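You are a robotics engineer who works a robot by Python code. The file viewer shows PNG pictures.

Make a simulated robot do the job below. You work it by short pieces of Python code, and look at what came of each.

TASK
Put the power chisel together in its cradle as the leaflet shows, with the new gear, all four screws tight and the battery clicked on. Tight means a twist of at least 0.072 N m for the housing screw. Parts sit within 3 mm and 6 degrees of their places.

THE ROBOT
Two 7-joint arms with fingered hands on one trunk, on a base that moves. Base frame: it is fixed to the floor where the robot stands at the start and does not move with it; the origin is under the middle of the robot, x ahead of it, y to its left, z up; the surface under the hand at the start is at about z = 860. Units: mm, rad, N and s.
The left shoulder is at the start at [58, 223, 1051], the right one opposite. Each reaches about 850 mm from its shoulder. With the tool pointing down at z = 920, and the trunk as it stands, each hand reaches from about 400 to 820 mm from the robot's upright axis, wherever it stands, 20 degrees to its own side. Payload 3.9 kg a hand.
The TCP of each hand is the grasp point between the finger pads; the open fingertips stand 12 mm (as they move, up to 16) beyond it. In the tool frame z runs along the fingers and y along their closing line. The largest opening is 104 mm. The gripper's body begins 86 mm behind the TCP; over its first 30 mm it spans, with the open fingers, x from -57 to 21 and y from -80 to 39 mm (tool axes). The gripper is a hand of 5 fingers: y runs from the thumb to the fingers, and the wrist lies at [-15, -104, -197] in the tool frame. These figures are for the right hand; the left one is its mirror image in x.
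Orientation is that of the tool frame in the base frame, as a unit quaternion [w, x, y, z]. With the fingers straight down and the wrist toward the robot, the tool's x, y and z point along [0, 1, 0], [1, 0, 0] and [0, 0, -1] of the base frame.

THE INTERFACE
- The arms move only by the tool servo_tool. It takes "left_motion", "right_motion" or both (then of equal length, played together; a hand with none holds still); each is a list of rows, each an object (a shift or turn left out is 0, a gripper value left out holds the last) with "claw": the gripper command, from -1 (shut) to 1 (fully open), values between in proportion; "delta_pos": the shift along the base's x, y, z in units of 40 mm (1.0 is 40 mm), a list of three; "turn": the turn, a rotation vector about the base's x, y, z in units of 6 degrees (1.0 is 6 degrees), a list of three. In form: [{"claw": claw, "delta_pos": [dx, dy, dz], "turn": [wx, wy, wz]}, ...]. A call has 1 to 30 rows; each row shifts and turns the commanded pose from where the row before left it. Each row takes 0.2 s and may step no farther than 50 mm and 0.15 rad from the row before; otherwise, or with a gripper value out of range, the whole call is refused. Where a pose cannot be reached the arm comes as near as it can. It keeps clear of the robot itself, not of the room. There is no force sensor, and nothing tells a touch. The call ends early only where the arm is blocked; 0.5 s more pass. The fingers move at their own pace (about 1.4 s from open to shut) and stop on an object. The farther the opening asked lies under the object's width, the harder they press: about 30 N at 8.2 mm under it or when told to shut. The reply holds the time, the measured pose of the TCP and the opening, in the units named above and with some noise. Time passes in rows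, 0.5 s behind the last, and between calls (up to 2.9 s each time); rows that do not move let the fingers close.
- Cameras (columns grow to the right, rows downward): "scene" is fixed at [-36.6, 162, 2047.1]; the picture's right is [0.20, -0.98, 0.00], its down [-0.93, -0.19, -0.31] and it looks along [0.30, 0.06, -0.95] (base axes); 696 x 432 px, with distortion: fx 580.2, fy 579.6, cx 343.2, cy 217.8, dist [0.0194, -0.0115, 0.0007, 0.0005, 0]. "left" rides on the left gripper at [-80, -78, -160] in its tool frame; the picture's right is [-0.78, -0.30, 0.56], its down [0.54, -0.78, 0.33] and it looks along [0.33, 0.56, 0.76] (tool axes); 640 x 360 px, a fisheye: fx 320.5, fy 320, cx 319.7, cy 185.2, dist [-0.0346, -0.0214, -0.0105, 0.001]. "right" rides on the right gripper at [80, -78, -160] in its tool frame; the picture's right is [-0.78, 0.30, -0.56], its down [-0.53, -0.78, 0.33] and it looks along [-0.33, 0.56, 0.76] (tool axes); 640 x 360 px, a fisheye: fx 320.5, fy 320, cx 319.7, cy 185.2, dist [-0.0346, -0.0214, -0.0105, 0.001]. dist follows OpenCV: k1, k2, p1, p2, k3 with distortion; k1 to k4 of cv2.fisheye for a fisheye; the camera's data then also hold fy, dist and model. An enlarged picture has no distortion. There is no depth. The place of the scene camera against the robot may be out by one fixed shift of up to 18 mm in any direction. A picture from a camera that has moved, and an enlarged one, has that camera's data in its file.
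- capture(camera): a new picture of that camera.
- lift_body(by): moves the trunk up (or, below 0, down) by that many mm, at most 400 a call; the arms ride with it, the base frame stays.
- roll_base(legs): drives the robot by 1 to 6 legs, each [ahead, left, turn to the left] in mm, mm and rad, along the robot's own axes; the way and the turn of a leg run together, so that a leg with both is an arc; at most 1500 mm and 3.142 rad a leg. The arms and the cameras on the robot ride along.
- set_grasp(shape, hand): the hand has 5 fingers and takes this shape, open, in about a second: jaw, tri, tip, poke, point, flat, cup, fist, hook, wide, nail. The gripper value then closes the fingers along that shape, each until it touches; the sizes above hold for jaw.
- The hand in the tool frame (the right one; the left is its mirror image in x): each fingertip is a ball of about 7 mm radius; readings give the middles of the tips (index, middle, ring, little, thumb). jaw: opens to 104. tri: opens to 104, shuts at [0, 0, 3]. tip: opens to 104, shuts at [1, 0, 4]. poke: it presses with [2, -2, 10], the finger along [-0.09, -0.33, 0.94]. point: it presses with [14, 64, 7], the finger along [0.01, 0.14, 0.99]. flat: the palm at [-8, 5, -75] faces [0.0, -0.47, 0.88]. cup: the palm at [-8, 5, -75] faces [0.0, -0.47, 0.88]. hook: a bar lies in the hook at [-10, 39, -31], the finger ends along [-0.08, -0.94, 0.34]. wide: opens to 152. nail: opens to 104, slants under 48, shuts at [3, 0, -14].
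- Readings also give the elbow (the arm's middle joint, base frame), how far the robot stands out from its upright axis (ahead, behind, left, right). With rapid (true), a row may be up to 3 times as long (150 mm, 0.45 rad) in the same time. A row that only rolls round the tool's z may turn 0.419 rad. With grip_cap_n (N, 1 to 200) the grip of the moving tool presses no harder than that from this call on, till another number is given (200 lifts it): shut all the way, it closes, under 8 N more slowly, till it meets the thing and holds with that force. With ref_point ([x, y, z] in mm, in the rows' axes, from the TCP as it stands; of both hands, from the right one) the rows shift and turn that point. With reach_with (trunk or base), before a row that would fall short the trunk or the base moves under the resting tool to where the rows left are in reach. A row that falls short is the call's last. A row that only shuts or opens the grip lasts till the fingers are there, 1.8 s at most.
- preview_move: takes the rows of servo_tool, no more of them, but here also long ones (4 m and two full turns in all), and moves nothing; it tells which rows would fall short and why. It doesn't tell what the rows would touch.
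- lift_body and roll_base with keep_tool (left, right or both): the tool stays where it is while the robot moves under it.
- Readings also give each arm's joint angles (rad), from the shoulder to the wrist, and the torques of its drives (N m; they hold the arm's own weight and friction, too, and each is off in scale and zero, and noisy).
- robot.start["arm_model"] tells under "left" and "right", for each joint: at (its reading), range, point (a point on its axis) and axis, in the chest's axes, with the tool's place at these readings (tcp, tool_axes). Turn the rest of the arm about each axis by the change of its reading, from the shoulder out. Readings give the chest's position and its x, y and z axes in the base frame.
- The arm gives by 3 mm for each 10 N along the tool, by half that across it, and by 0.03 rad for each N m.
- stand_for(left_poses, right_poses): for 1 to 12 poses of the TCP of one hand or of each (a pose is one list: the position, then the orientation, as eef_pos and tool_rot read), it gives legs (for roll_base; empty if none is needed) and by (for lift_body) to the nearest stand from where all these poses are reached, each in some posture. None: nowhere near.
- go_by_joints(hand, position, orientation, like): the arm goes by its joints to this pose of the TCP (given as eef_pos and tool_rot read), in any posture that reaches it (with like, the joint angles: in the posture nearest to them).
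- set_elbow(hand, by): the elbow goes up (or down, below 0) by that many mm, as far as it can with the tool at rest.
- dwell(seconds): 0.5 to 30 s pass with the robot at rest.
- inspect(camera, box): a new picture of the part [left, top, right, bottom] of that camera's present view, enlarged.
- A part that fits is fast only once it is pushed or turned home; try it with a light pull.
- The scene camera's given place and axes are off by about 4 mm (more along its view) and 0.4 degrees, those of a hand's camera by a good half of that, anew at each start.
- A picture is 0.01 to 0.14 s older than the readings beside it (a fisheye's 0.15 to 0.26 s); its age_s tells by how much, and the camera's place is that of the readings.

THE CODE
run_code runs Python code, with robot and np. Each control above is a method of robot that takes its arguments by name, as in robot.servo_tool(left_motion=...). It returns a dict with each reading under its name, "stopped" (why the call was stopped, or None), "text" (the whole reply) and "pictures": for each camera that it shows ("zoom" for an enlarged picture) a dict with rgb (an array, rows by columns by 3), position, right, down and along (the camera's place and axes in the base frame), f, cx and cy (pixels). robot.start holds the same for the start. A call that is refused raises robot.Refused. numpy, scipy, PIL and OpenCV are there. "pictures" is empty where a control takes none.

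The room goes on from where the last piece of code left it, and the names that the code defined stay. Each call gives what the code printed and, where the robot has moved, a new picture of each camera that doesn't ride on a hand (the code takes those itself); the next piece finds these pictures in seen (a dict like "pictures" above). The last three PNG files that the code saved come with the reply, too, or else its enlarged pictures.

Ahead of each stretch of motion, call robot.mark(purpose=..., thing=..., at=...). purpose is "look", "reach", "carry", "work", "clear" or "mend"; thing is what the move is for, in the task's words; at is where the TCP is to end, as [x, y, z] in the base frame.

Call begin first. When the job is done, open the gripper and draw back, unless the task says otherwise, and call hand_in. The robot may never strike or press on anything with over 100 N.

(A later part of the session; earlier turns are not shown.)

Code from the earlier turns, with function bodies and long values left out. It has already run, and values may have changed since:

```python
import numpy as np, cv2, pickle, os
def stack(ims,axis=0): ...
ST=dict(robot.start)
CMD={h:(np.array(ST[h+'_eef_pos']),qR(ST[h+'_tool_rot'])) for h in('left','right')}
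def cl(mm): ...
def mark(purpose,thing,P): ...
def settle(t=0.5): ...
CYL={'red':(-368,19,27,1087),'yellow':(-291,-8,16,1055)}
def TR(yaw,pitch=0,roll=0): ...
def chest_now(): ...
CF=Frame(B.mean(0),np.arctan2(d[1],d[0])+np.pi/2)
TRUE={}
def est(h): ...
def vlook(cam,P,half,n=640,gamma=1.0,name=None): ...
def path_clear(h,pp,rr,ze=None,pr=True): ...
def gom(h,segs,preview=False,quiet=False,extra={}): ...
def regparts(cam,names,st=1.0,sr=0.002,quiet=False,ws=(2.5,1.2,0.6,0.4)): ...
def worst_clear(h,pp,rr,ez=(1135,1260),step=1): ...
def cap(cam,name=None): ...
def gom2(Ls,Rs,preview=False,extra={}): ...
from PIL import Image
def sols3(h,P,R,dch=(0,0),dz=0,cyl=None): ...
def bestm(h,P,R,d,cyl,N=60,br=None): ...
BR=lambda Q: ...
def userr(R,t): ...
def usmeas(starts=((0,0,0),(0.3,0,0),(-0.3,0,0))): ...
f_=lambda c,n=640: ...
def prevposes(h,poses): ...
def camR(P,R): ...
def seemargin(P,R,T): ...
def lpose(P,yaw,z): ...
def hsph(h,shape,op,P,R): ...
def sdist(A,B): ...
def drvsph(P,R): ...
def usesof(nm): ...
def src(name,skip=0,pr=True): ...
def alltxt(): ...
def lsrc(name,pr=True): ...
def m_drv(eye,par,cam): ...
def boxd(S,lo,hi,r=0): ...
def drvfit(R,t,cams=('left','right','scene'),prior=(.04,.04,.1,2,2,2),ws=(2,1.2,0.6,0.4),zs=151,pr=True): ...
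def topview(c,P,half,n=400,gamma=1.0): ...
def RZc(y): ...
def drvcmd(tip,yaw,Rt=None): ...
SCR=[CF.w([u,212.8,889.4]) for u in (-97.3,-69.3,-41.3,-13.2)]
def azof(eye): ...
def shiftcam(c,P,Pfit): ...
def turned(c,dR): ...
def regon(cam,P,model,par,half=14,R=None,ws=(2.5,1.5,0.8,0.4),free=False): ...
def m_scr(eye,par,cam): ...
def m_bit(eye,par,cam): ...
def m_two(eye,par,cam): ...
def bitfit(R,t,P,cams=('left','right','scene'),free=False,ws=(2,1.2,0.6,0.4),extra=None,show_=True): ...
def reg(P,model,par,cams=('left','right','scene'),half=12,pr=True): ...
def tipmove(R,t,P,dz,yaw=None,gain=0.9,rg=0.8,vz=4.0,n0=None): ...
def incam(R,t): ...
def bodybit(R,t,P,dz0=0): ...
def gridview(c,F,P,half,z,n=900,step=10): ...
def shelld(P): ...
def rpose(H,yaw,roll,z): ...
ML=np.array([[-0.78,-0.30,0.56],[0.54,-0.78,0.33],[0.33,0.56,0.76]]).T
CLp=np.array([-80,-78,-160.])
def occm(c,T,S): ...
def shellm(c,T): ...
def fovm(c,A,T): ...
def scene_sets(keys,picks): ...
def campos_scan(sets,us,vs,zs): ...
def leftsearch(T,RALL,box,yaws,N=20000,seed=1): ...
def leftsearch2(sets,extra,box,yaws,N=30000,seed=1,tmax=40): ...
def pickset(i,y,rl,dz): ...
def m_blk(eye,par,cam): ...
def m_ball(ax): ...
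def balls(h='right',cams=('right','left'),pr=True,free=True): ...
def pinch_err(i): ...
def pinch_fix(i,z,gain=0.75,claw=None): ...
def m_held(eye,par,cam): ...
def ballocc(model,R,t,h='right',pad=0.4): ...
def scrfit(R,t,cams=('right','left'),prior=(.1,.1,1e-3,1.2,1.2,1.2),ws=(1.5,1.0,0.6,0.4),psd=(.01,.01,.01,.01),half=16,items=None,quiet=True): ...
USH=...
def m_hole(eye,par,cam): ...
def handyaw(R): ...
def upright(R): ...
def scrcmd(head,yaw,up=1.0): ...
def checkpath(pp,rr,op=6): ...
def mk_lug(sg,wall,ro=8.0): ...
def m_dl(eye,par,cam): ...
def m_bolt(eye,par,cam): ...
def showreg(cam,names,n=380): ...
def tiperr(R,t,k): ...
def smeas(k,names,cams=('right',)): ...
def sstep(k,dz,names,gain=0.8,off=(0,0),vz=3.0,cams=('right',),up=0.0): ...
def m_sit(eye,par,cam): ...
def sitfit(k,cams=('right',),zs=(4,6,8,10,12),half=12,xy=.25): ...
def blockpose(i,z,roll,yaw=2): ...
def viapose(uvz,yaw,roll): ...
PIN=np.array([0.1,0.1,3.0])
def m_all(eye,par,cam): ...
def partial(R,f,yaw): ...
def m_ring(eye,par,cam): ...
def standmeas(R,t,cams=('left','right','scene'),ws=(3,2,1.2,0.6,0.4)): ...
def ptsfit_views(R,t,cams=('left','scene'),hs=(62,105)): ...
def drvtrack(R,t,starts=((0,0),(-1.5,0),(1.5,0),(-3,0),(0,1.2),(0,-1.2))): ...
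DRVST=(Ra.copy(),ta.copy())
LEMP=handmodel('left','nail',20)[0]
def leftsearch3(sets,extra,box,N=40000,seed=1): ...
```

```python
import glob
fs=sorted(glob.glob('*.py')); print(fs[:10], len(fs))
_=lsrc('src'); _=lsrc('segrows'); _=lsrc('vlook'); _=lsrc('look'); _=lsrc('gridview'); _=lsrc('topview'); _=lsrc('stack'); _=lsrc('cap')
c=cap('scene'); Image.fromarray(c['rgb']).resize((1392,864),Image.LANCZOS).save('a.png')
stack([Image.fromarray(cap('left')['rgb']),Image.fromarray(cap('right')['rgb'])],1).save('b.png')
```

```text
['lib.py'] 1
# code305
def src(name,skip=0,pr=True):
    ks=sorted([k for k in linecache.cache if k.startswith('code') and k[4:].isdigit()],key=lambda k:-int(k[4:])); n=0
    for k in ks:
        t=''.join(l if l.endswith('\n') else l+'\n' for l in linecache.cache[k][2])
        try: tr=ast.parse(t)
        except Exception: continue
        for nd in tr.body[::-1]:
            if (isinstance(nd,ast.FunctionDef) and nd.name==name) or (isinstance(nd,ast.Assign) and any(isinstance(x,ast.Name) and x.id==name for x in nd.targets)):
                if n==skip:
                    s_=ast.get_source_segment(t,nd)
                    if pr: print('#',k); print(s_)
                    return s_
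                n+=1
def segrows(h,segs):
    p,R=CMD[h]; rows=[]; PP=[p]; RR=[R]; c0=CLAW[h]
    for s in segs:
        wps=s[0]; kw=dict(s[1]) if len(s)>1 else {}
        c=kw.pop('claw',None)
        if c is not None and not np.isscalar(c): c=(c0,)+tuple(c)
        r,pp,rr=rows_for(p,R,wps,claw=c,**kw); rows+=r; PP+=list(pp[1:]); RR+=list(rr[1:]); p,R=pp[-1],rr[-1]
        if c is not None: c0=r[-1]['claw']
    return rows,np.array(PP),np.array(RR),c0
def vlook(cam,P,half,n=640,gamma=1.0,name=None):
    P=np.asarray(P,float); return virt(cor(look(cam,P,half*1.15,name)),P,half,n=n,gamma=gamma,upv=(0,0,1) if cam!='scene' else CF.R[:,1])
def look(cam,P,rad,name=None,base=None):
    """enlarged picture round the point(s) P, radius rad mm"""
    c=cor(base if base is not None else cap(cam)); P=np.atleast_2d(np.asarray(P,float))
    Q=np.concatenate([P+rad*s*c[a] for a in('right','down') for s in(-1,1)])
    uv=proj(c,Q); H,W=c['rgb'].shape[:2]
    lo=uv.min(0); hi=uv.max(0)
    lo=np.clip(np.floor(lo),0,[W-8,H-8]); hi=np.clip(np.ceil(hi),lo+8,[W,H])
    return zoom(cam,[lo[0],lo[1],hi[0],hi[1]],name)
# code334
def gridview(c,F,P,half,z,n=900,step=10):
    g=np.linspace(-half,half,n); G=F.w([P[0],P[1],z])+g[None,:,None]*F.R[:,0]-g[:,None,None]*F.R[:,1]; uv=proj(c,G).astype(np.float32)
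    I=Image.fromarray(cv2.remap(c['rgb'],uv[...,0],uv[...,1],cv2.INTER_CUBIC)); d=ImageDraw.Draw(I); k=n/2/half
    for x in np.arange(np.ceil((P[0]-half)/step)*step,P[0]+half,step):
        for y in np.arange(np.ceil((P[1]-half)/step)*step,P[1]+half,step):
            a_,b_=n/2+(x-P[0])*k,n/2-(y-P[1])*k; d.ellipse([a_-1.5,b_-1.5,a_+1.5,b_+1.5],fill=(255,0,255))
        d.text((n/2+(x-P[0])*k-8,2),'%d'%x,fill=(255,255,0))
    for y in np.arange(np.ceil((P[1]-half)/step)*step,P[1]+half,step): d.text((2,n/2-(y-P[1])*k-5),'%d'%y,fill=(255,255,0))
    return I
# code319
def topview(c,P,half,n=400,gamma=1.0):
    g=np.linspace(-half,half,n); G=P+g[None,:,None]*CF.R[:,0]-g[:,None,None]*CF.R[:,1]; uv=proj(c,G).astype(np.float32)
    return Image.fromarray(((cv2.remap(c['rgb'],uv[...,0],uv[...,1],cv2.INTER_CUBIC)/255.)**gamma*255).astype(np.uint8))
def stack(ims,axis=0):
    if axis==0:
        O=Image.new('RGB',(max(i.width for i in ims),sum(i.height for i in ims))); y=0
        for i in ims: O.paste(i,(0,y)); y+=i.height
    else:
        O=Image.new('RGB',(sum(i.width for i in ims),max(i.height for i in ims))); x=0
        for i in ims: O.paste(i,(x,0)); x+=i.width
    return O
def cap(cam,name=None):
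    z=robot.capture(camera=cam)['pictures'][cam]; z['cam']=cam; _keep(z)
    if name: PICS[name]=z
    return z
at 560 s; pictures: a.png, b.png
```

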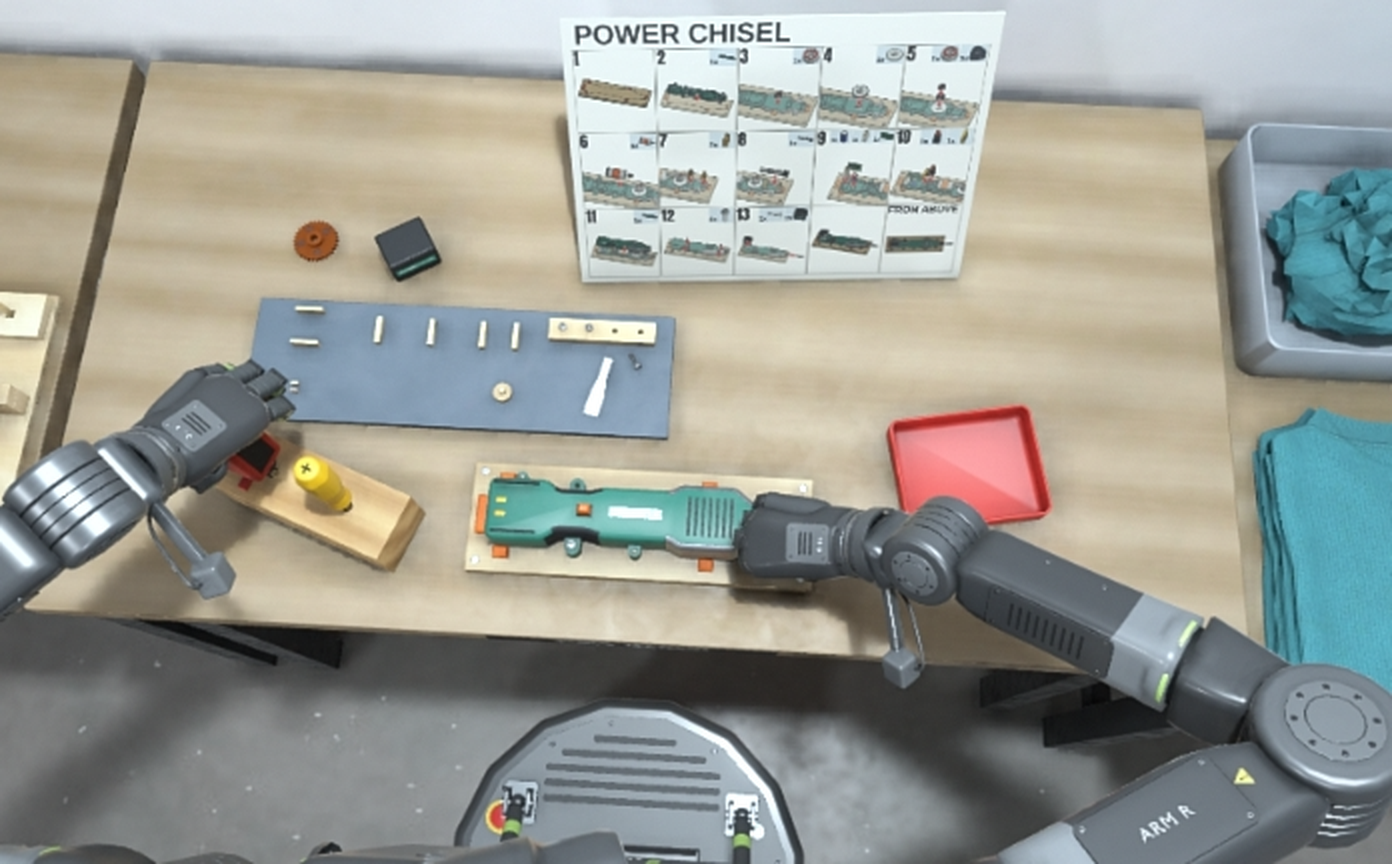

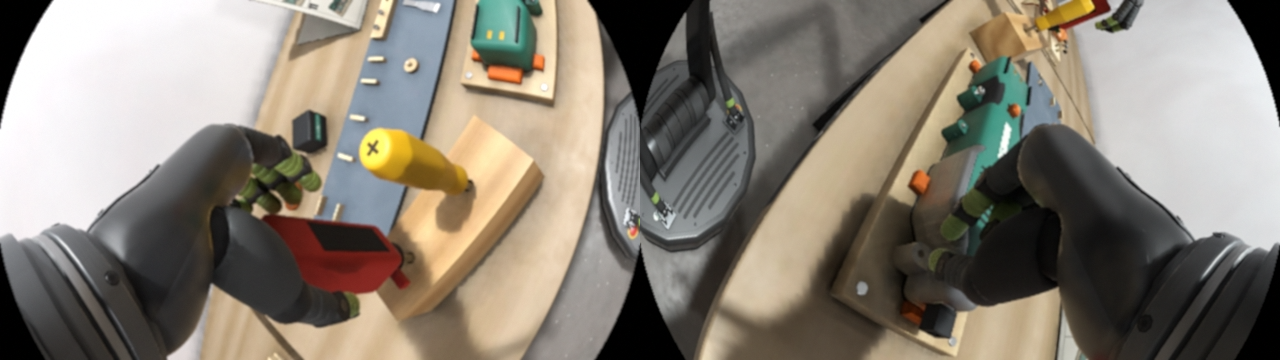

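```python
for n in ['scene_sets','occm','fovm','checkpath','hsph','handmodel','shelld','rows_for','survey','m_held','ballocc','PH','PLACE']:
    try: _=lsrc(n)
    except Exception as ex_: print('ERR',n,ex_)
print({k:CF.l(v) for k,v in USH.items()})
o0,C0=chest_now()
for k in('nf','hf'):
    for yw in(-96,-90,-84):
        P_,R_=viapose(CF.l(USH[k])+[0,0,19],yw,-16); print(k,yw,[sols3('right',P_,R_,dch=d)[:60] for d in((0,0),(-60,0),(-120,0))])
```

```text
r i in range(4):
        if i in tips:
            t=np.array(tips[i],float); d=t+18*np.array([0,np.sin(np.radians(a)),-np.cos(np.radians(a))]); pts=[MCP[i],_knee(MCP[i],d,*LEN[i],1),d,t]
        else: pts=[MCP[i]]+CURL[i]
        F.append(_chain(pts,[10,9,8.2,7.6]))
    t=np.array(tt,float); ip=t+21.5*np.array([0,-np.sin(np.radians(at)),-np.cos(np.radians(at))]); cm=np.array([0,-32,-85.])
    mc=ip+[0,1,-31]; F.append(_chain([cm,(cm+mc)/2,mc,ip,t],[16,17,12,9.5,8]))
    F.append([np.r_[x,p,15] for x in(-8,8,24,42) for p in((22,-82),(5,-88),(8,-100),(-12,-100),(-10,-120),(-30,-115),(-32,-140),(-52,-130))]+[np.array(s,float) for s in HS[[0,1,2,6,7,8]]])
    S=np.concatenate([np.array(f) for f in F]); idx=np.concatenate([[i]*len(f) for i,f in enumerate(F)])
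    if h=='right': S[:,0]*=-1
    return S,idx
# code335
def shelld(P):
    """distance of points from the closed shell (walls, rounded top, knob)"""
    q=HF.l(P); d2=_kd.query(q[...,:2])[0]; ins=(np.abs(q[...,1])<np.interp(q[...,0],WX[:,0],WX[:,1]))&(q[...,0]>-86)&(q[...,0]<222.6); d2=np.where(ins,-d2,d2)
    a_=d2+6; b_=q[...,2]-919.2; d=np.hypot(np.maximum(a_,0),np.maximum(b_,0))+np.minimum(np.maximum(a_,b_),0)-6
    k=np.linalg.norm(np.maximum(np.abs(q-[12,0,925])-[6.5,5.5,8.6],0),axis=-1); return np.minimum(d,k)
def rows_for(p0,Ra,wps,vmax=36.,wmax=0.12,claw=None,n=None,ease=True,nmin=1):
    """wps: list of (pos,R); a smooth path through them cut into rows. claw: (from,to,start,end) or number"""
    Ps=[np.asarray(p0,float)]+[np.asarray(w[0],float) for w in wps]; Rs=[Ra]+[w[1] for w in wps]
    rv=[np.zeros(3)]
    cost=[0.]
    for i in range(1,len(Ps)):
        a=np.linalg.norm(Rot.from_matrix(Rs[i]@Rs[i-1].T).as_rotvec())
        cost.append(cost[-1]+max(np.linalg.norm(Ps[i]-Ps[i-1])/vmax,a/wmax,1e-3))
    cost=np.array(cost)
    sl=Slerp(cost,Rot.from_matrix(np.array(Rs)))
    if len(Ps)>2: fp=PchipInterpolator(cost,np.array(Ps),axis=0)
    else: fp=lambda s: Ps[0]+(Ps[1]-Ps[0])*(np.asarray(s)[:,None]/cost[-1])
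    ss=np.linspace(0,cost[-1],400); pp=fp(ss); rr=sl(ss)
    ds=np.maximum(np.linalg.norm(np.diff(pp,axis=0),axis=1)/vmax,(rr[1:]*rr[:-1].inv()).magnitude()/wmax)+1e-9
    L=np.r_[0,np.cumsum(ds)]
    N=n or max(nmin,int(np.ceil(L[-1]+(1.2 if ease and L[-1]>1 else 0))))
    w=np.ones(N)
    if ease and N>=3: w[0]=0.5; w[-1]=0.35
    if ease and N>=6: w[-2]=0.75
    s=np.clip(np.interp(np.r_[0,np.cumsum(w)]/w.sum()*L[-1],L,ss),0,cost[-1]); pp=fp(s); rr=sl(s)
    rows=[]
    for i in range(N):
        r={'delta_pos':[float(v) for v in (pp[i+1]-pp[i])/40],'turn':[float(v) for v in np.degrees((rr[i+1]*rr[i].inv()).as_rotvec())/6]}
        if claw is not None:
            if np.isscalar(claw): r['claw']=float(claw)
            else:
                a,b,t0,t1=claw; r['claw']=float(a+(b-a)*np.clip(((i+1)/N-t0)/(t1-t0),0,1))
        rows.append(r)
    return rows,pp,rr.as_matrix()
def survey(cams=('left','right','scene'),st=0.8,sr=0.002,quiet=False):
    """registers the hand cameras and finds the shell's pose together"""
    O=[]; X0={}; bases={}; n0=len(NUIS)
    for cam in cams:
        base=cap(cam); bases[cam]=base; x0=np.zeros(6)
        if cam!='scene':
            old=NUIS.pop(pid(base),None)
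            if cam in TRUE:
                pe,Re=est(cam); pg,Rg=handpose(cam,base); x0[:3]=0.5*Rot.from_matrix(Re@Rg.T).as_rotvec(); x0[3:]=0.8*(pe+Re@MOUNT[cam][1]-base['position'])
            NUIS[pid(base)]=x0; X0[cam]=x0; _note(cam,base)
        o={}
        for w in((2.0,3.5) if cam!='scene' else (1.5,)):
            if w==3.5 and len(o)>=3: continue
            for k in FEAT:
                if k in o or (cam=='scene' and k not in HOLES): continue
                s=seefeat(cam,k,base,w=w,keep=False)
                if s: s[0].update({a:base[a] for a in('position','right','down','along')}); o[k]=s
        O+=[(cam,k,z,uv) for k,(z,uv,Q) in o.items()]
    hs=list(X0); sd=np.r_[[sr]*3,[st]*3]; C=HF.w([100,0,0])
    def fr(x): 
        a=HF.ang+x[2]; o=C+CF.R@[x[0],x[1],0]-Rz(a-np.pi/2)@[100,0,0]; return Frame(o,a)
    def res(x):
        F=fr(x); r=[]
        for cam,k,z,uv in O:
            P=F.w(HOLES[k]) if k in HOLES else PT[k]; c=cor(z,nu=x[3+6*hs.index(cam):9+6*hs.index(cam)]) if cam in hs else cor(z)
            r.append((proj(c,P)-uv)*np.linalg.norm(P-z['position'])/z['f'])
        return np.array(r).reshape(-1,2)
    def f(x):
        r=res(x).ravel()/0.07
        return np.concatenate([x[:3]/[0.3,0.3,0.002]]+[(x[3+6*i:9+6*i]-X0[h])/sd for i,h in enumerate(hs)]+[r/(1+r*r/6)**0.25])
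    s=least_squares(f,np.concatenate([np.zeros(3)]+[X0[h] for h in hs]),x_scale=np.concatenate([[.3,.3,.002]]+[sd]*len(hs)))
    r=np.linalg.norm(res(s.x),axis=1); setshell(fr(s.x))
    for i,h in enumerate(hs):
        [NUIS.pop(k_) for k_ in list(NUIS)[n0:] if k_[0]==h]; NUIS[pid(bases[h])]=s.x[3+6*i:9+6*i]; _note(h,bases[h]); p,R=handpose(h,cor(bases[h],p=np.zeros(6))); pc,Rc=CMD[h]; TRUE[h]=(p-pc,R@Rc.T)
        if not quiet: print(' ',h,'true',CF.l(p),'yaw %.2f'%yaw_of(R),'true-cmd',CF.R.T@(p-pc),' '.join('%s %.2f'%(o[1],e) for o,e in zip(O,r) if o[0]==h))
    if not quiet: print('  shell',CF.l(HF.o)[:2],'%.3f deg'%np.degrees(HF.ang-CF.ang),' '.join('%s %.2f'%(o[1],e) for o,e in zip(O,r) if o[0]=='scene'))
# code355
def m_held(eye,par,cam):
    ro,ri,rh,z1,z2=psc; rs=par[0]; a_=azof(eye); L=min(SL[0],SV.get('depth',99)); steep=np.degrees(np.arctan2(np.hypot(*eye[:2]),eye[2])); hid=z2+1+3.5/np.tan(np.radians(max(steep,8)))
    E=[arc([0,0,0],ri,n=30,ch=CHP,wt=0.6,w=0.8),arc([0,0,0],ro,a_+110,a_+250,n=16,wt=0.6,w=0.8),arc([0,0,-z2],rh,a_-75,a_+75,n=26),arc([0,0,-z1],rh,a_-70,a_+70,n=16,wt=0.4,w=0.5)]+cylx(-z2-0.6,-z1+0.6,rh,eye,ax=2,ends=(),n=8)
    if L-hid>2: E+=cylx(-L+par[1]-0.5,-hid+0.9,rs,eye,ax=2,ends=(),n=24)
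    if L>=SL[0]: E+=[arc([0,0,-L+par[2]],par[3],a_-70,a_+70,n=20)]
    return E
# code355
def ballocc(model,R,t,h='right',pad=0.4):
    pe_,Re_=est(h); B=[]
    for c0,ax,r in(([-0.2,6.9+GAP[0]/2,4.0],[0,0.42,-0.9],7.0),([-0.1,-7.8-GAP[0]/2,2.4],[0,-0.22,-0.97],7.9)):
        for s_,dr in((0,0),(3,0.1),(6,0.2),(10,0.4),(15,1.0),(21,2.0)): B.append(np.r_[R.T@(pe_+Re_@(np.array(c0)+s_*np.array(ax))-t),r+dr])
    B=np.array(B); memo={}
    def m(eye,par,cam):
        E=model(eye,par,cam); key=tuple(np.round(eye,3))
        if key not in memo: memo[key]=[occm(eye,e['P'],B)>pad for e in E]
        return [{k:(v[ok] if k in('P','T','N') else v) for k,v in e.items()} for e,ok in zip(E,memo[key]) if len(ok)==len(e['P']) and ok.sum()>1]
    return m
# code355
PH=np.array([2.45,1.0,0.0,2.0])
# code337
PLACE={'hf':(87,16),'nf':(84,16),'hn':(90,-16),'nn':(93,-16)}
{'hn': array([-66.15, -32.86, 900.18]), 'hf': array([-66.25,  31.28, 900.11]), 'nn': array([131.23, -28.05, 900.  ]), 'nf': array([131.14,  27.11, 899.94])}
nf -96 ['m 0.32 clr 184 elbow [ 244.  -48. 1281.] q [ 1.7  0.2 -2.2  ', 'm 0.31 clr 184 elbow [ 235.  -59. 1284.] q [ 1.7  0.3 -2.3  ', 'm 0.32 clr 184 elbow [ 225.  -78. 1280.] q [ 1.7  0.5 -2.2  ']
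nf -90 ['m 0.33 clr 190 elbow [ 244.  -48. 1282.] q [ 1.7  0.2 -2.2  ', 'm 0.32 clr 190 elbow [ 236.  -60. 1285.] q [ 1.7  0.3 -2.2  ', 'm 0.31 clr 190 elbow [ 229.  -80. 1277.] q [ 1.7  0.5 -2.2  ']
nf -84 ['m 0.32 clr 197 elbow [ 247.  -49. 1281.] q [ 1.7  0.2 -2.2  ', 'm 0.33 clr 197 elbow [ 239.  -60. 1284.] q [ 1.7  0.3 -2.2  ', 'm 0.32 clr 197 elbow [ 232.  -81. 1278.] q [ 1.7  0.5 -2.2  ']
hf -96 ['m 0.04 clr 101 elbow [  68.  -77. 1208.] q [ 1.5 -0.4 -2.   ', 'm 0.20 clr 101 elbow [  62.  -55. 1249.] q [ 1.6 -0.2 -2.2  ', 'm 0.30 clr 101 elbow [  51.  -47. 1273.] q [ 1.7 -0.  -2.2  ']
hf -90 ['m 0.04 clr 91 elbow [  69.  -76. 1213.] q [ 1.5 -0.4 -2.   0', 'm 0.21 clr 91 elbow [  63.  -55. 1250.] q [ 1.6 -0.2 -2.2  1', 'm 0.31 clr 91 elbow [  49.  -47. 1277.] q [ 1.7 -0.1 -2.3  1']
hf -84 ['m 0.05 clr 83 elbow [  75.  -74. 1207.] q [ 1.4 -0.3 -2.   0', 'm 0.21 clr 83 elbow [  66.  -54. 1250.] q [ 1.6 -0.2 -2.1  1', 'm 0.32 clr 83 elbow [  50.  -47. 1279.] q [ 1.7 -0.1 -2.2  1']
at 560 s; pictures: none, as the robot has not moved
```

```python
for n in ['scene_sets','occm','fovm','checkpath','hsph']:
    _=lsrc(n)
def leftsearch4(sets,box,ang,N=30000,seed=1,drmin=45):
    rng_=np.random.default_rng(seed); cand=[]; T=np.concatenate([t for S,t,sh in sets]); RALL=np.concatenate([S[::3] for S,t,sh in sets])
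    for i in range(N):
        P=CF.w([rng_.uniform(*b) for b in box]); yw,pt,rl=[rng_.uniform(*b) for b in ang]
        R=TR(yw,pt,rl); cp=P+R@CLp
        fv=fovm(cp,R@ML,T).min()
        if fv<3: continue
        S=np.c_[P+LEMP[:,:3]@R.T,LEMP[:,3]]
        if (S[:,2]-S[:,3]).min()<930: continue
        oc=occm(cp,T,S).min()
        if oc<10: continue
        dr=sdist(S[::2],RALL)
        if dr<drmin: continue
        mg=[min(occm(cp,t,S_).min(),shellm(cp,t).min() if sh else 99) for S_,t,sh in sets]
        if min(mg)<1.0: continue
        m,q=bestm('left',P,R,(0,0,0),CYL,N=25)
        if m>0.3: cand.append((m,CF.l(cp),CF.l(P),(yw,pt,rl),np.round(mg,1),np.round([fv,oc,dr,np.linalg.norm(cp-T.mean(0))]),q))
    cand.sort(key=lambda x:x[5][3]-100*min(x[0],0.6)); print(len(cand))
    for x in cand[:14]: print('m %.2f'%x[0],x[1].round(0),x[2].round(0),np.round(x[3],0),x[4],x[5],x[6].round(1))
    return cand
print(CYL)
```

```text
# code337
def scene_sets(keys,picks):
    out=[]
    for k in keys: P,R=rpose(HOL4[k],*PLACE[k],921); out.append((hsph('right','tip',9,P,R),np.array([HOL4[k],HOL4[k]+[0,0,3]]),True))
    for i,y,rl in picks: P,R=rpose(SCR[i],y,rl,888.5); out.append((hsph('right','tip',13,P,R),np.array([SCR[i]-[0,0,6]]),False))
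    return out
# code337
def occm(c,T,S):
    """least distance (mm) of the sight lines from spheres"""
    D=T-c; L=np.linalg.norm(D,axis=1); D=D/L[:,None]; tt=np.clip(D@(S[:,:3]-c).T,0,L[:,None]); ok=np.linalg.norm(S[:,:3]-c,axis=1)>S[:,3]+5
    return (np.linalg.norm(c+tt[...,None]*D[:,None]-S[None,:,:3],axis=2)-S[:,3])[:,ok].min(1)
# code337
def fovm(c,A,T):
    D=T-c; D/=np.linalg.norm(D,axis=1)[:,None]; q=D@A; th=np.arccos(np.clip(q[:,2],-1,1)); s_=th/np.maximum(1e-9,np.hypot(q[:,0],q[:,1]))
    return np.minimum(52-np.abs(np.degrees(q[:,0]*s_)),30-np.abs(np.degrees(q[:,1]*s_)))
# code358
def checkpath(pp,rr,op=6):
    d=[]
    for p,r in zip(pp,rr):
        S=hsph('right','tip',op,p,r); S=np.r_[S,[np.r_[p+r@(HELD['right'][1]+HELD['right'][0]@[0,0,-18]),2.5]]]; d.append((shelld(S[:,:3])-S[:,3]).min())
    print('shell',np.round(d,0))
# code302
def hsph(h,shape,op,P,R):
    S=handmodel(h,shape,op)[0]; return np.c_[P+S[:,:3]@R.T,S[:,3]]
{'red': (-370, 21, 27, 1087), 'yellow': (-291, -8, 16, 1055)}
at 560 s; pictures: none, as the robot has not moved
```

```python
def blksets(picks):
    out=[]
    for i,y,rl in picks:
        for dz in(0,20):
            P,R=blockpose(i,888.5+dz,rl,y); out.append((hsph('right','tip',9,P,R),np.array([SCR[i]+[0,0,-7 if dz==0 else 3]]),False))
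    return out
cand=leftsearch4(blksets(((1,8,-16),(0,4,-16))),((-400,-180),(60,300),(960,1150)),((-110,-10),(-45,10),(-40,50)),N=25000)
```

```text
3541
m 0.49 [-276.  128. 1050.] [-230.  299.  968.] [-66. -19.  24.] [4.6 9.  3.8 7.5] [  5.  11.  50. 265.] [ 1.5  0.6 -2.   1.  -0.1  0.4  1.3]
m 0.42 [-283.  123. 1051.] [-188.  288. 1006.] [-78. -35.  26.] [4.6 9.1 3.8 7.6] [ 12.  11.  57. 273.] [ 1.5  0.6 -2.1  0.9  0.5  0.7  0.8]
m 0.70 [-287.  107. 1071.] [-189.  273. 1043.] [-90. -23.  43.] [4.2 8.3 2.1 6.8] [ 13.  11.  54. 294.] [ 1.5  0.7 -1.9  1.2  0.   0.5  0.8]
m 0.51 [-268.  127. 1088.] [-200.  283.  993.] [-55. -30.   3.] [4.3 7.8 3.5 5.9] [ 15.  11.  53. 286.] [ 1.5  0.6 -2.1  0.9  0.2  0.6  1.3]
m 0.53 [-239.  168. 1128.] [-271.  278.  971.] [-23.  -4.  -3.] [4.6 7.2 4.1 5.7] [  6.  11.  67. 290.] [ 1.6  0.6 -2.   1.   2.  -0.5 -0.1]
m 0.55 [-292.  122. 1074.] [-235.  293.  998.] [-71. -20.  26.] [4.5 8.7 3.8 7.3] [  8.  11.  69. 294.] [ 1.4  0.7 -1.6  1.  -0.6  0.5  1.5]
m 0.45 [-232.  129. 1121.] [-266.  246.  969.] [-11. -11.  -8.] [3.7 5.8 3.  3.9] [  6.  11.  49. 289.] [ 1.5  0.8 -1.8  1.4 -1.9  0.5 -2.5]
m 0.67 [-230.  123. 1139.] [-288.  198.  969.] [-20.   9.   0.] [3.5 5.2 1.6 3.4] [  3.  11.  59. 305.] [ 1.2  0.8 -1.2  1.3  1.2 -1.1  0.2]
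m 0.52 [-277.  155. 1107.] [-275.  296.  972.] [-30. -17.  -4.] [4.8 8.4 4.3 7. ] [  4.  11.  74. 298.] [ 1.6  0.7 -2.   1.  -0.5  0.4  2.2]
m 0.62 [-311.  130. 1078.] [-264.  287.  973.] [-62. -17.  15.] [4.8 9.3 4.2 8. ] [  7.  11.  89. 308.] [ 1.5  0.6 -1.9  0.9 -0.3  0.6  1.5]
m 0.46 [-233.  146. 1135.] [-231.  241.  965.] [-52.   6.  -2.] [4.1 6.1 3.5 4.5] [ 11.  11.  47. 297.] [ 1.6  0.5 -2.1  0.8 -0.7  0.8  2.3]
m 1.04 [-244.  112. 1137.] [-208.  271. 1029.] [-71.  -3.  24.] [3.5 5.5 2.7 3.7] [ 12.  11.  61. 314.] [ 1.4  0.6 -1.4  1.2  1.7 -0.8 -1. ]
m 0.45 [-313.  107. 1050.] [-227.  281. 1029.] [-82. -35.  37.] [4.6 9.6 3.9 8.3] [ 10.  11.  83. 300.] [ 1.6  0.7 -2.1  1.1  0.6  0.7  0.5]
m 0.54 [-330.  139. 1059.] [-212.  289. 1018.] [-90. -32.  31.] [ 5.2 10.3  4.7  9.2] [ 16.  11.  74. 310.] [ 1.4  0.5 -1.9  0.6  0.1  1.   0.9]
at 560 s; pictures: none, as the robot has not moved
```

```python
Pl,Rl=CMD['left']; PLW,RLW=CF.w([-195,275,1040]),TR(-86,-21,40)
Ls=[([(Pl+[0,0,30],Rl),(Pl+CF.R@[0,2,62],Rl),(CF.w([-318,115,1122]),TR(-52,-8,24)),(PLW,RLW)],dict(vmax=28))]
Pq,Rq=CMD['right']; OFFB=CF.R@np.array([0.2,0.4,-1.2])
Rs=[([(Pq+CF.R@[0,-2,20],Rq),viapose([112,0,962],80,-16),viapose([25,105,955],42,-16),viapose([-62,198,928],12,-16),blockpose(1,908,-16,8),blockpose(1,891,-16,8)],dict(vmax=30,claw=cl(15)))]
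(pl,rl_),(pr_,rr_)=gom2(Ls,Rs,preview=True); path_clear('left',pl,rl_); path_clear('right',pr_,rr_); checkpath(pr_,rr_,9)
print([round(float(sdist(hsph('left','jaw',72,pl[i],rl_[i]),hsph('right','tip',14,pr_[i],rr_[i])))) for i in range(len(pl))])
def drvclear(h,shape,op,pp,rr):
    out=[]
    for p,r in zip(pp,rr):
        S=hsph(h,shape,op,p,r); q=DRVST[0].T@(S[:,:3]-DRVST[1]).T; d=np.linalg.norm(np.maximum(np.abs(q.T-[0,0,-54])-[21,21,54],0),axis=1)-S[:,3]
        y=CF.l(S[:,:3]); dy=np.hypot(np.maximum(np.hypot(y[:,0]+291,y[:,1]+8)-16,0),np.maximum(y[:,2]-1056,0))-S[:,3]; out.append((round(d.min()),round(dy.min())))
    print('red,yellow',out)
drvclear('left','jaw',72,pl,rl_)
T=np.array([SCR[1]-[0,0,7],SCR[0]-[0,0,7]]); cp=PLW+RLW@CLp; print(CF.l(cp),fovm(cp,RLW@ML,T),occm(cp,T,hsph('left','jaw',72,PLW,RLW)),occm(cp,T,hsph('right','tip',9,*blockpose(1,888.5,-16,8))))
```

```text
16 rows: every row is in reach
clr [-8.  1. 26. 48. 56. 56. 55. 60. 70. 84. 84. 68. 56. 50. 52. 36. 28.] 
margin [0.27 0.27 0.28 0.3  0.35 0.42 0.49 0.56 0.64 0.72 0.8  0.89 0.95 0.84 0.74 0.69 0.67] 
elbow z [1254. 1255. 1259. 1262. 1263. 1264. 1265. 1264. 1262. 1258. 1251. 1241. 1226. 1207. 1186. 1171. 1164.] 
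q end [ 1.19  0.73 -1.22  1.21  2.19 -0.59 -1.71]
clr [306. 313. 310. 292. 273. 254. 234. 213. 192. 171. 149. 126. 104.  80.  56.  40.  35.] 
margin [0.41 0.38 0.33 0.33 0.35 0.38 0.42 0.48 0.55 0.64 0.76 0.72 0.6  0.48 0.37 0.31 0.31] 
elbow z [1231. 1237. 1251. 1260. 1255. 1246. 1237. 1228. 1221. 1215. 1209. 1203. 1196. 1189. 1180. 1170. 1164.] 
q end [ 1.31 -0.1  -1.72  0.93  0.68 -1.18  1.08]
shell [  3.  10.  14.  18.  18.  18.  23.  35.  49.  64.  83. 102. 119. 129. 131. 123. 115.]
[410, 410, 405, 389, 369, 348, 326, 301, 273, 242, 209, 174, 138, 104, 78, 73, 72]
red,yellow [(12, 37), (12, 39), (13, 48), (22, 65), (19, 81), (20, 85), (28, 94), (50, 109), (71, 123), (91, 124), (86, 108), (68, 92), (54, 79), (49, 70), (54, 68), (64, 73), (70, 76)]
[-281.63  104.41 1078.47] [15.85 13.99] [11.02 11.02] [ 4.03 21.98]
at 560 s; pictures: scene
```

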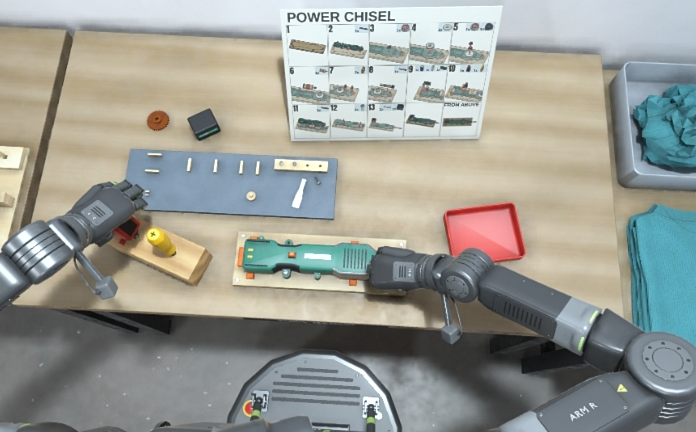

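```python
_=lsrc('clearance')
for P_,a_ in(((-195,275,1040),(-86,-21,40)),((-200,272,1045),(-80,-12,34)),((-195,272,1050),(-82,-10,38)),((-208,271,1029),(-71,-3,24)),((-190,270,1065),(-86,-14,44))):
    P1,R1=CF.w(P_),TR(*a_); cp=P1+R1@CLp; print(P_,a_,CF.l(cp).round(0),fovm(cp,R1@ML,T).round(0),occm(cp,T,hsph('left','jaw',72,P1,R1)).round(0),occm(cp,T,hsph('right','tip',9,*blockpose(1,888.5,-16,8))).round(1),occm(cp,T,hsph('right','tip',9,*blockpose(0,888.5,-16,4))).round(1),round(sdist(hsph('left','jaw',72,P1,R1),hsph('right','tip',9,*blockpose(0,908.5,-16,4)))))
    worst_clear('left',[P1],[R1],ez=(1100,1270))
```

```text
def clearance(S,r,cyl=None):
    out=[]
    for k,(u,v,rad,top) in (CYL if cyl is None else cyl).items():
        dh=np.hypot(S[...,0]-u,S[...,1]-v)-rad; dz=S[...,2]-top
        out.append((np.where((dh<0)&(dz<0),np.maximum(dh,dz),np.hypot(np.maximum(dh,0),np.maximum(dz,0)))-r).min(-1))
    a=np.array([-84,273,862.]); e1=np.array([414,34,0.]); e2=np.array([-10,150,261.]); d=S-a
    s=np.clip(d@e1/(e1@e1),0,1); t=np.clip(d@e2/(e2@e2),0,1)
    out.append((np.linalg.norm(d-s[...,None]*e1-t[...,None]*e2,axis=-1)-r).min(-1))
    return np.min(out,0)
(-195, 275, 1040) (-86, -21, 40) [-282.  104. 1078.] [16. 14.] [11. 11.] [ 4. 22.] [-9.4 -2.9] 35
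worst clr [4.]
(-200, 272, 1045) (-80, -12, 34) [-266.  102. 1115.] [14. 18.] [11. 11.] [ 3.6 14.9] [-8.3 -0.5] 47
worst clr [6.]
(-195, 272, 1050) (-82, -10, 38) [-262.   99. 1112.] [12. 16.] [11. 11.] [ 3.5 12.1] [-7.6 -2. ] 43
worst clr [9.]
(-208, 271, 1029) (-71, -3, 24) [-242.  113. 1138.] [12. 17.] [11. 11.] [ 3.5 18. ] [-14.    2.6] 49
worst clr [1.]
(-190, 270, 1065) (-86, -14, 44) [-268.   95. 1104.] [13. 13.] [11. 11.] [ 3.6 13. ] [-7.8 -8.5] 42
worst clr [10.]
at 560 s; pictures: none, as the robot has not moved
```

```python
PLW,RLW=CF.w([-205,268,1072]),TR(-80,-14,32); cp=PLW+RLW@CLp
print(CF.l(cp).round(0),fovm(cp,RLW@ML,T).round(0),occm(cp,T,hsph('right','tip',9,*blockpose(1,888.5,-16,8))).round(1))
Ls=[([(Pl+[0,0,30],Rl),(Pl+CF.R@[0,2,62],Rl),(CF.w([-318,115,1125]),TR(-52,-6,22)),(PLW,RLW)],dict(vmax=26))]
(pl,rl_),(pr_,rr_)=gom2(Ls,Rs,preview=True); oc_=path_clear('left',pl,rl_,pr=False); wc=worst_clear('left',pl[-6:],rl_[-6:],ez=(1135,1270)); print(oc_[:,0].round(0))
if np.nanmin(wc)>12:
    mark('reach','screw',pr_[-1])
    gom2(Ls,Rs,extra={'grip_cap_n':200}); settle(); TRUE['right']=(OFFB.copy(),np.eye(3))
    regparts('right',['blk']); regparts('left',['blk']); pinch_err(1); print(ST['left_elbow'])
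    stack([Image.fromarray(vlook(c,SCR[1],h_,n=800,gamma=0.75)['rgb']) for c,h_ in(('right',26),('left',26))],1).save('a.png')
```

```text
[-275.  101. 1144.] [17. 15.] [ 3.7 17.4]
16 rows: every row is in reach
worst clr [97. 83. 64. 50. 42. 42.]
[ -8.   1.  23.  47.  58.  60.  60.  63.  71.  85. 101. 103.  94.  89.  87.  89.  86.]
left t 564.3 uvz [-206.36  266.29 1071.3 ] yaw -79.93 err [-1.36 -1.71 -0.7 ] [0.13 0.17 0.11] open 73.0 jaw stopped None
   q [ 1.44  0.77 -1.45  1.29  2.02 -0.64 -1.3 ] tau [16.98  1.57  5.84  0.71  0.34  0.75  0.06] elbow [-461. -126. 1220.]
   tips [[-5.1, 43.7, 3.4], [12.5, 43.0, 3.5], [27.7, 43.2, -0.7], [43.4, 44.8, -13.3], [-0.4, -43.6, 2.2]]
right t 564.3 uvz [-71.1  211.91 896.3 ] yaw 7.92 err [-1.12 -0.27  1.19] [0.03 0.03 0.13] open 14.7 tip stopped None
   q [ 1.27 -0.07 -1.64  0.97  0.6  -1.23  1.06] tau [16.83 -1.3   5.13  0.45 -0.85  0.13  0.19] elbow [ 155.  -63. 1151.]
   tips [[0.0, 13.7, 4.1], [-7.9, -4.1, -46.9], [-24.4, -7.3, -55.4], [-36.1, -8.4, -62.1], [-0.2, -16.4, 2.2]]
  right true [-69.43 213.23 893.64] yaw 7.93 true-cmd [ 0.54  1.05 -1.47] blk 127/143
  left true [-205.81  266.83 1073.21] yaw -79.95 true-cmd [-0.81 -1.17  1.21] blk 101/156
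   pinch - screw [0.34 0.66] z 890.73 tool xy [-0.41  0.6 ] [0.0, 13.7, 4.1] [-0.2, -16.4, 2.2] 14.7
[32.8, 714.0, 1220.3]
at 565 s; pictures: scene, a.png
```

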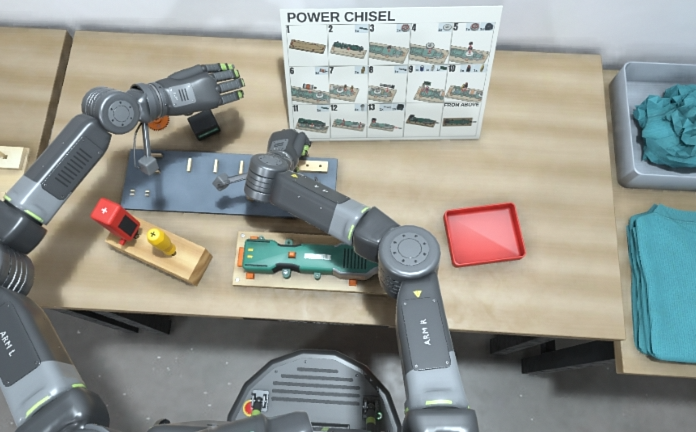

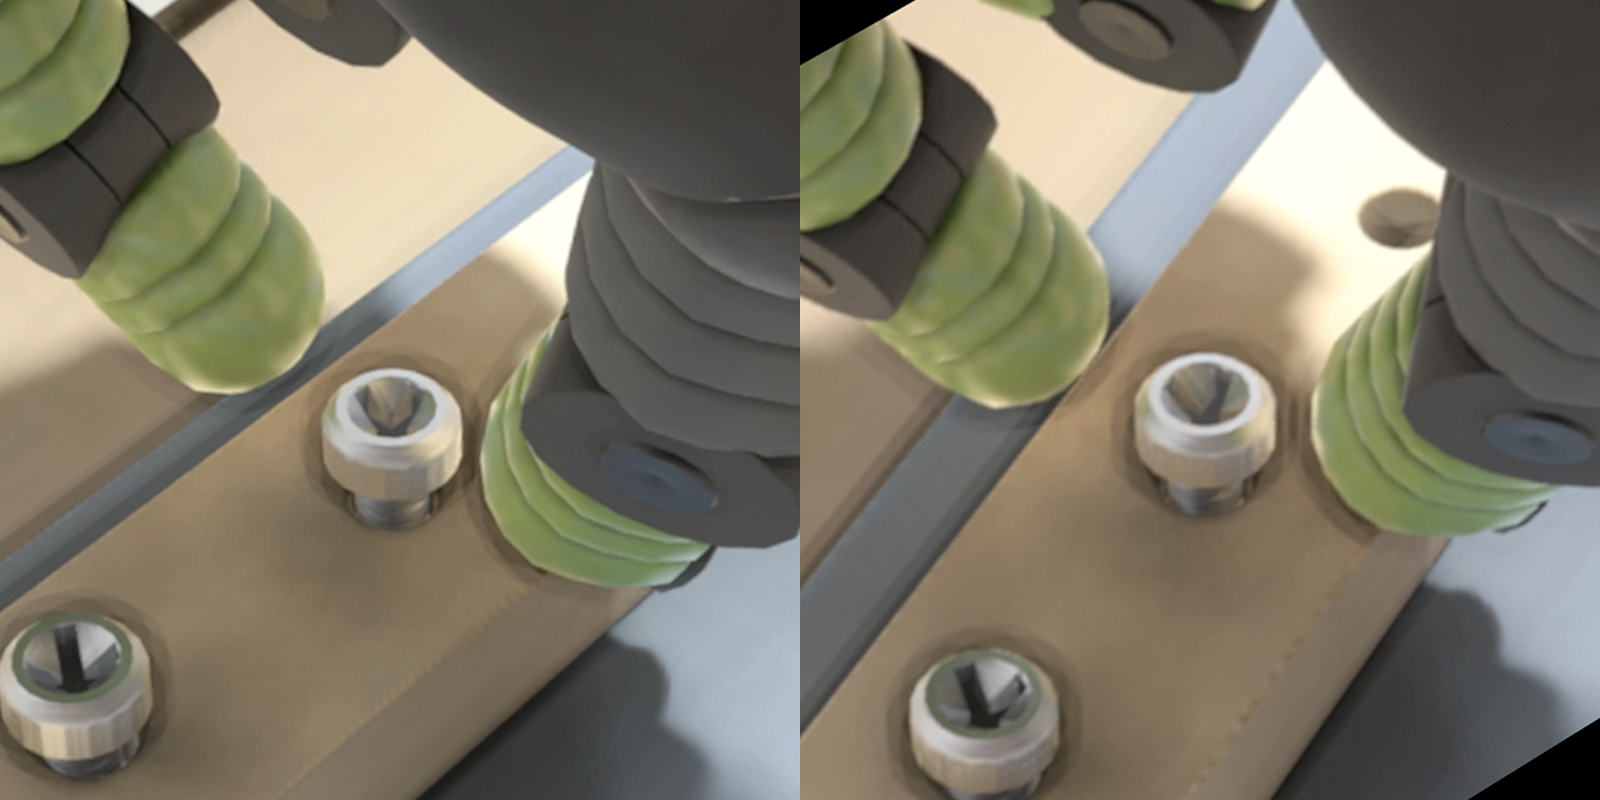

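```python
pinch_fix(1,888.7,gain=0.8)
stack([Image.fromarray(vlook(c,SCR[1],h_,n=800,gamma=0.75)['rgb']) for c,h_ in(('right',20),('left',20))],1).save('b.png')
regparts('left',['blk'],quiet=True); B_=balls(free=False); print(CF.l((B_[0]+B_[1])/2)-CF.l(SCR[1]))
```

```text
pinch - screw [0.68 0.31] z 889.19 tool xy [-0.69  0.21] [0.0, 13.7, 4.1] [-0.2, -16.4, 2.2] 14.7
   ball [-70.35 226.93 891.01] r 7.00 tool [-0.25 14.05  1.61] read [ 0.  13.7  4.1]
   ball [-67.47 195.98 892.39] r 7.80 tool [  0.48 -16.95  -0.92] read [ -0.2 -16.4   2.2]
[ 0.16 -1.39  2.3 ]
at 566 s; pictures: scene, b.png, a.png
```

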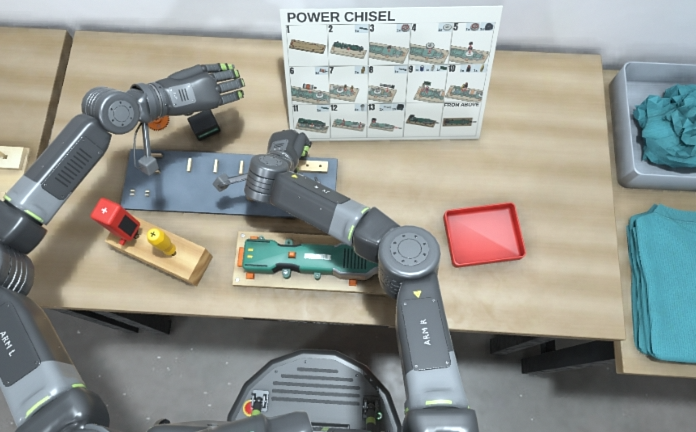

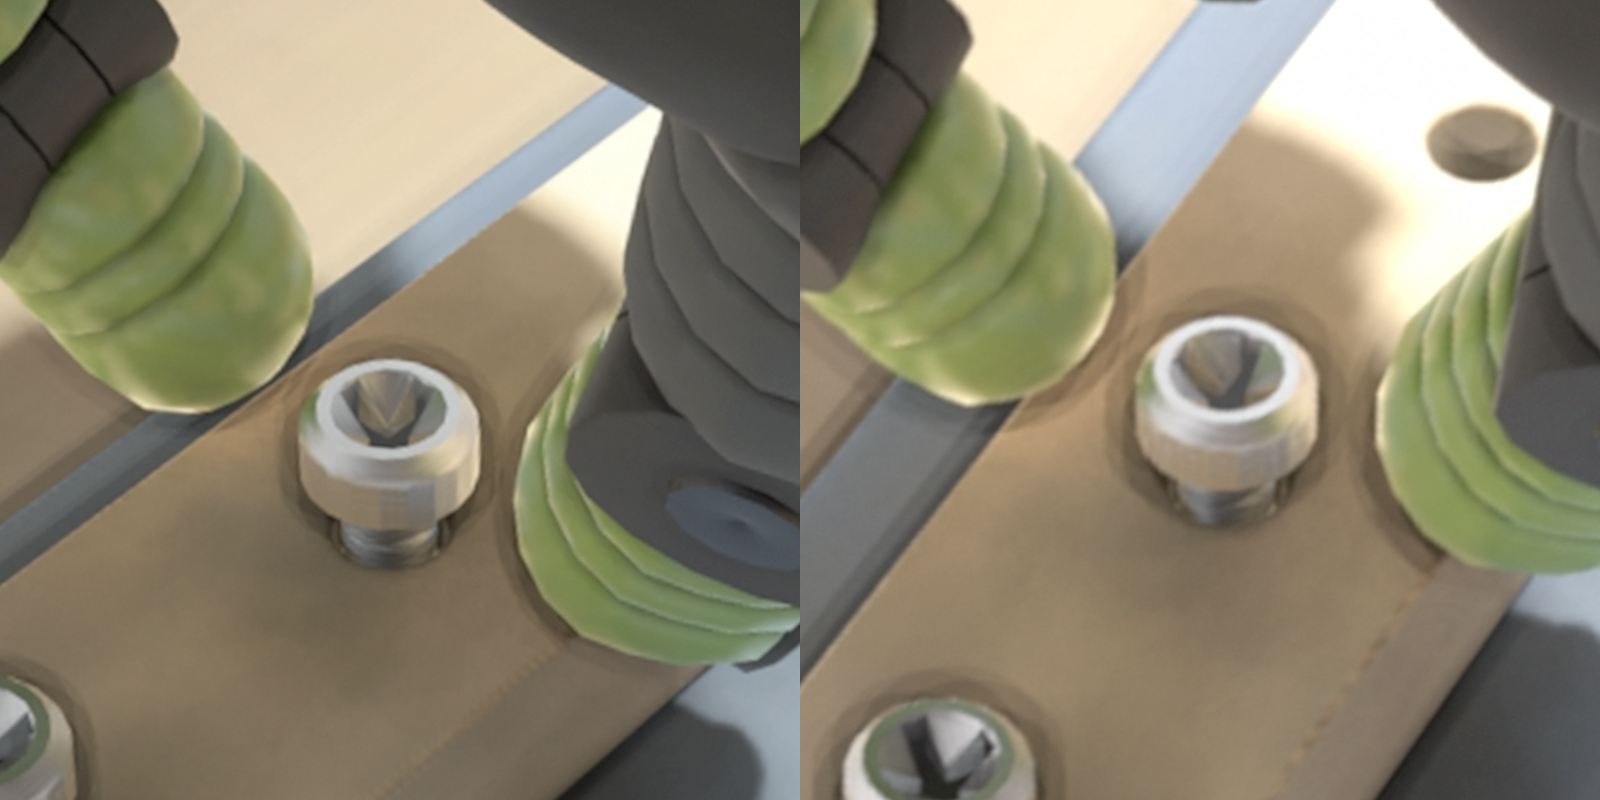

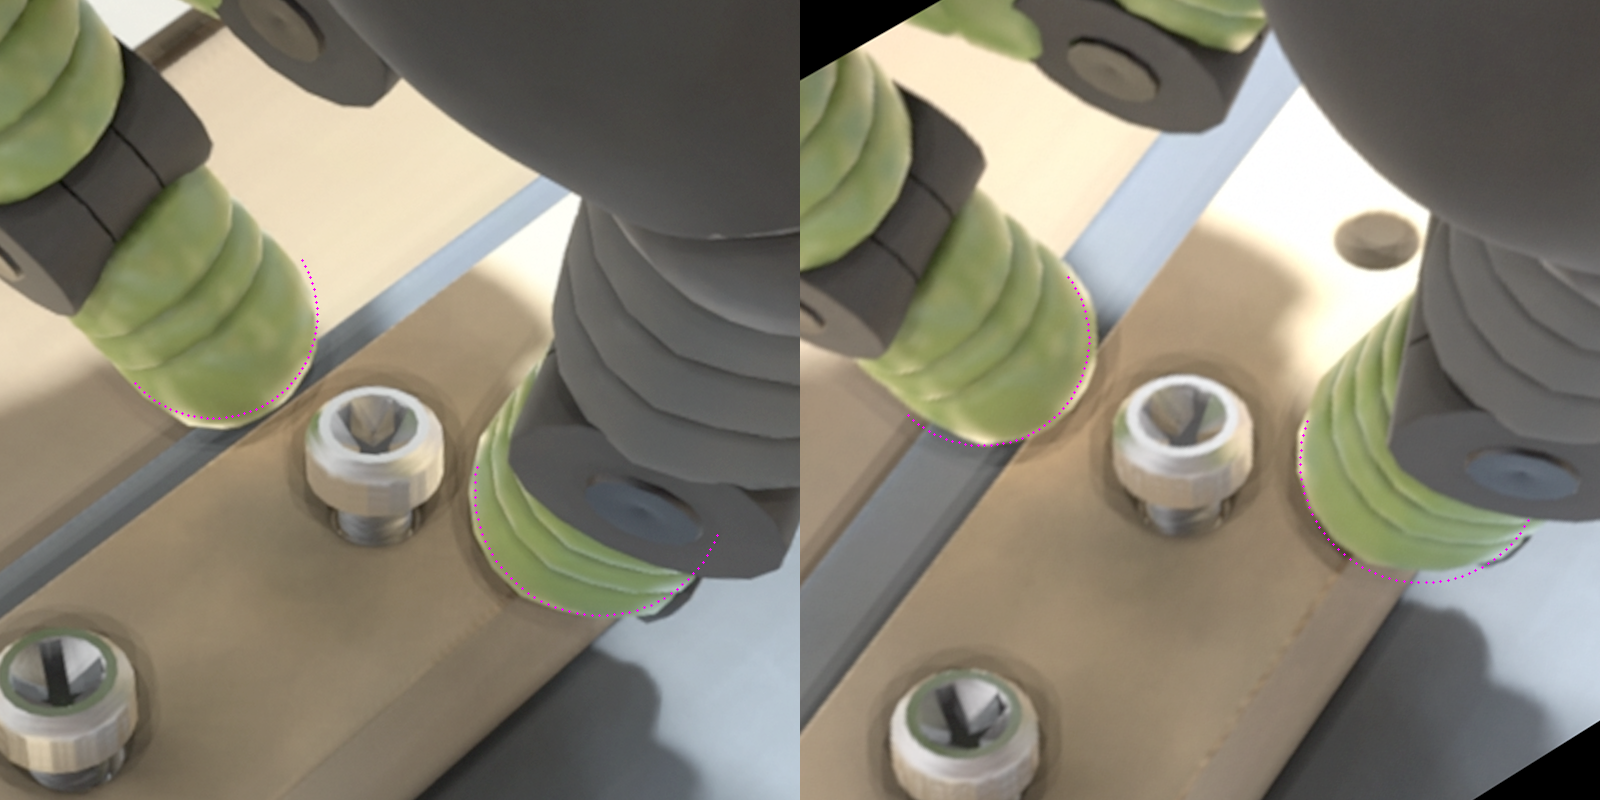

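```python
pe_,Re_=est('right'); e=np.r_[SCR[1][:2],887.8]-(pe_+Re_@PIN); e[:2]*=0.85; Pq,Rq=CMD['right']
gom('right',[([(Pq+e,Rq)],dict(n=1)),([(Pq+e,Rq)],dict(n=2,claw=cl(9.5)))],quiet=True); settle(); regparts('right',['blk']); pinch_err(1); print(ST['right_torques'] if 'right_torques' in ST else [k for k in ST if k.startswith('right')])
stack([Image.fromarray(vlook(c,SCR[1],h_,n=800,gamma=0.75)['rgb']) for c,h_ in(('right',20),('left',20))],1).save('b.png')
```

```text
right true [-69.83 212.64 891.8 ] yaw 7.82 true-cmd [1.   1.26 0.12] blk 111/134
   pinch - screw [-0.05  0.07] z 888.90 tool xy [0.04 0.08] [1.5, 10.3, 2.7] [-0.3, -10.3, 1.9] 11.5
['right_eef_pos', 'right_tool_rot', 'right_opening', 'right_shape', 'right_fingertips', 'right_joint angles', 'right_joint torques', 'right_elbow', "right joints allow a turn about the tool's z of"]
at 568 s; pictures: scene, b.png
```

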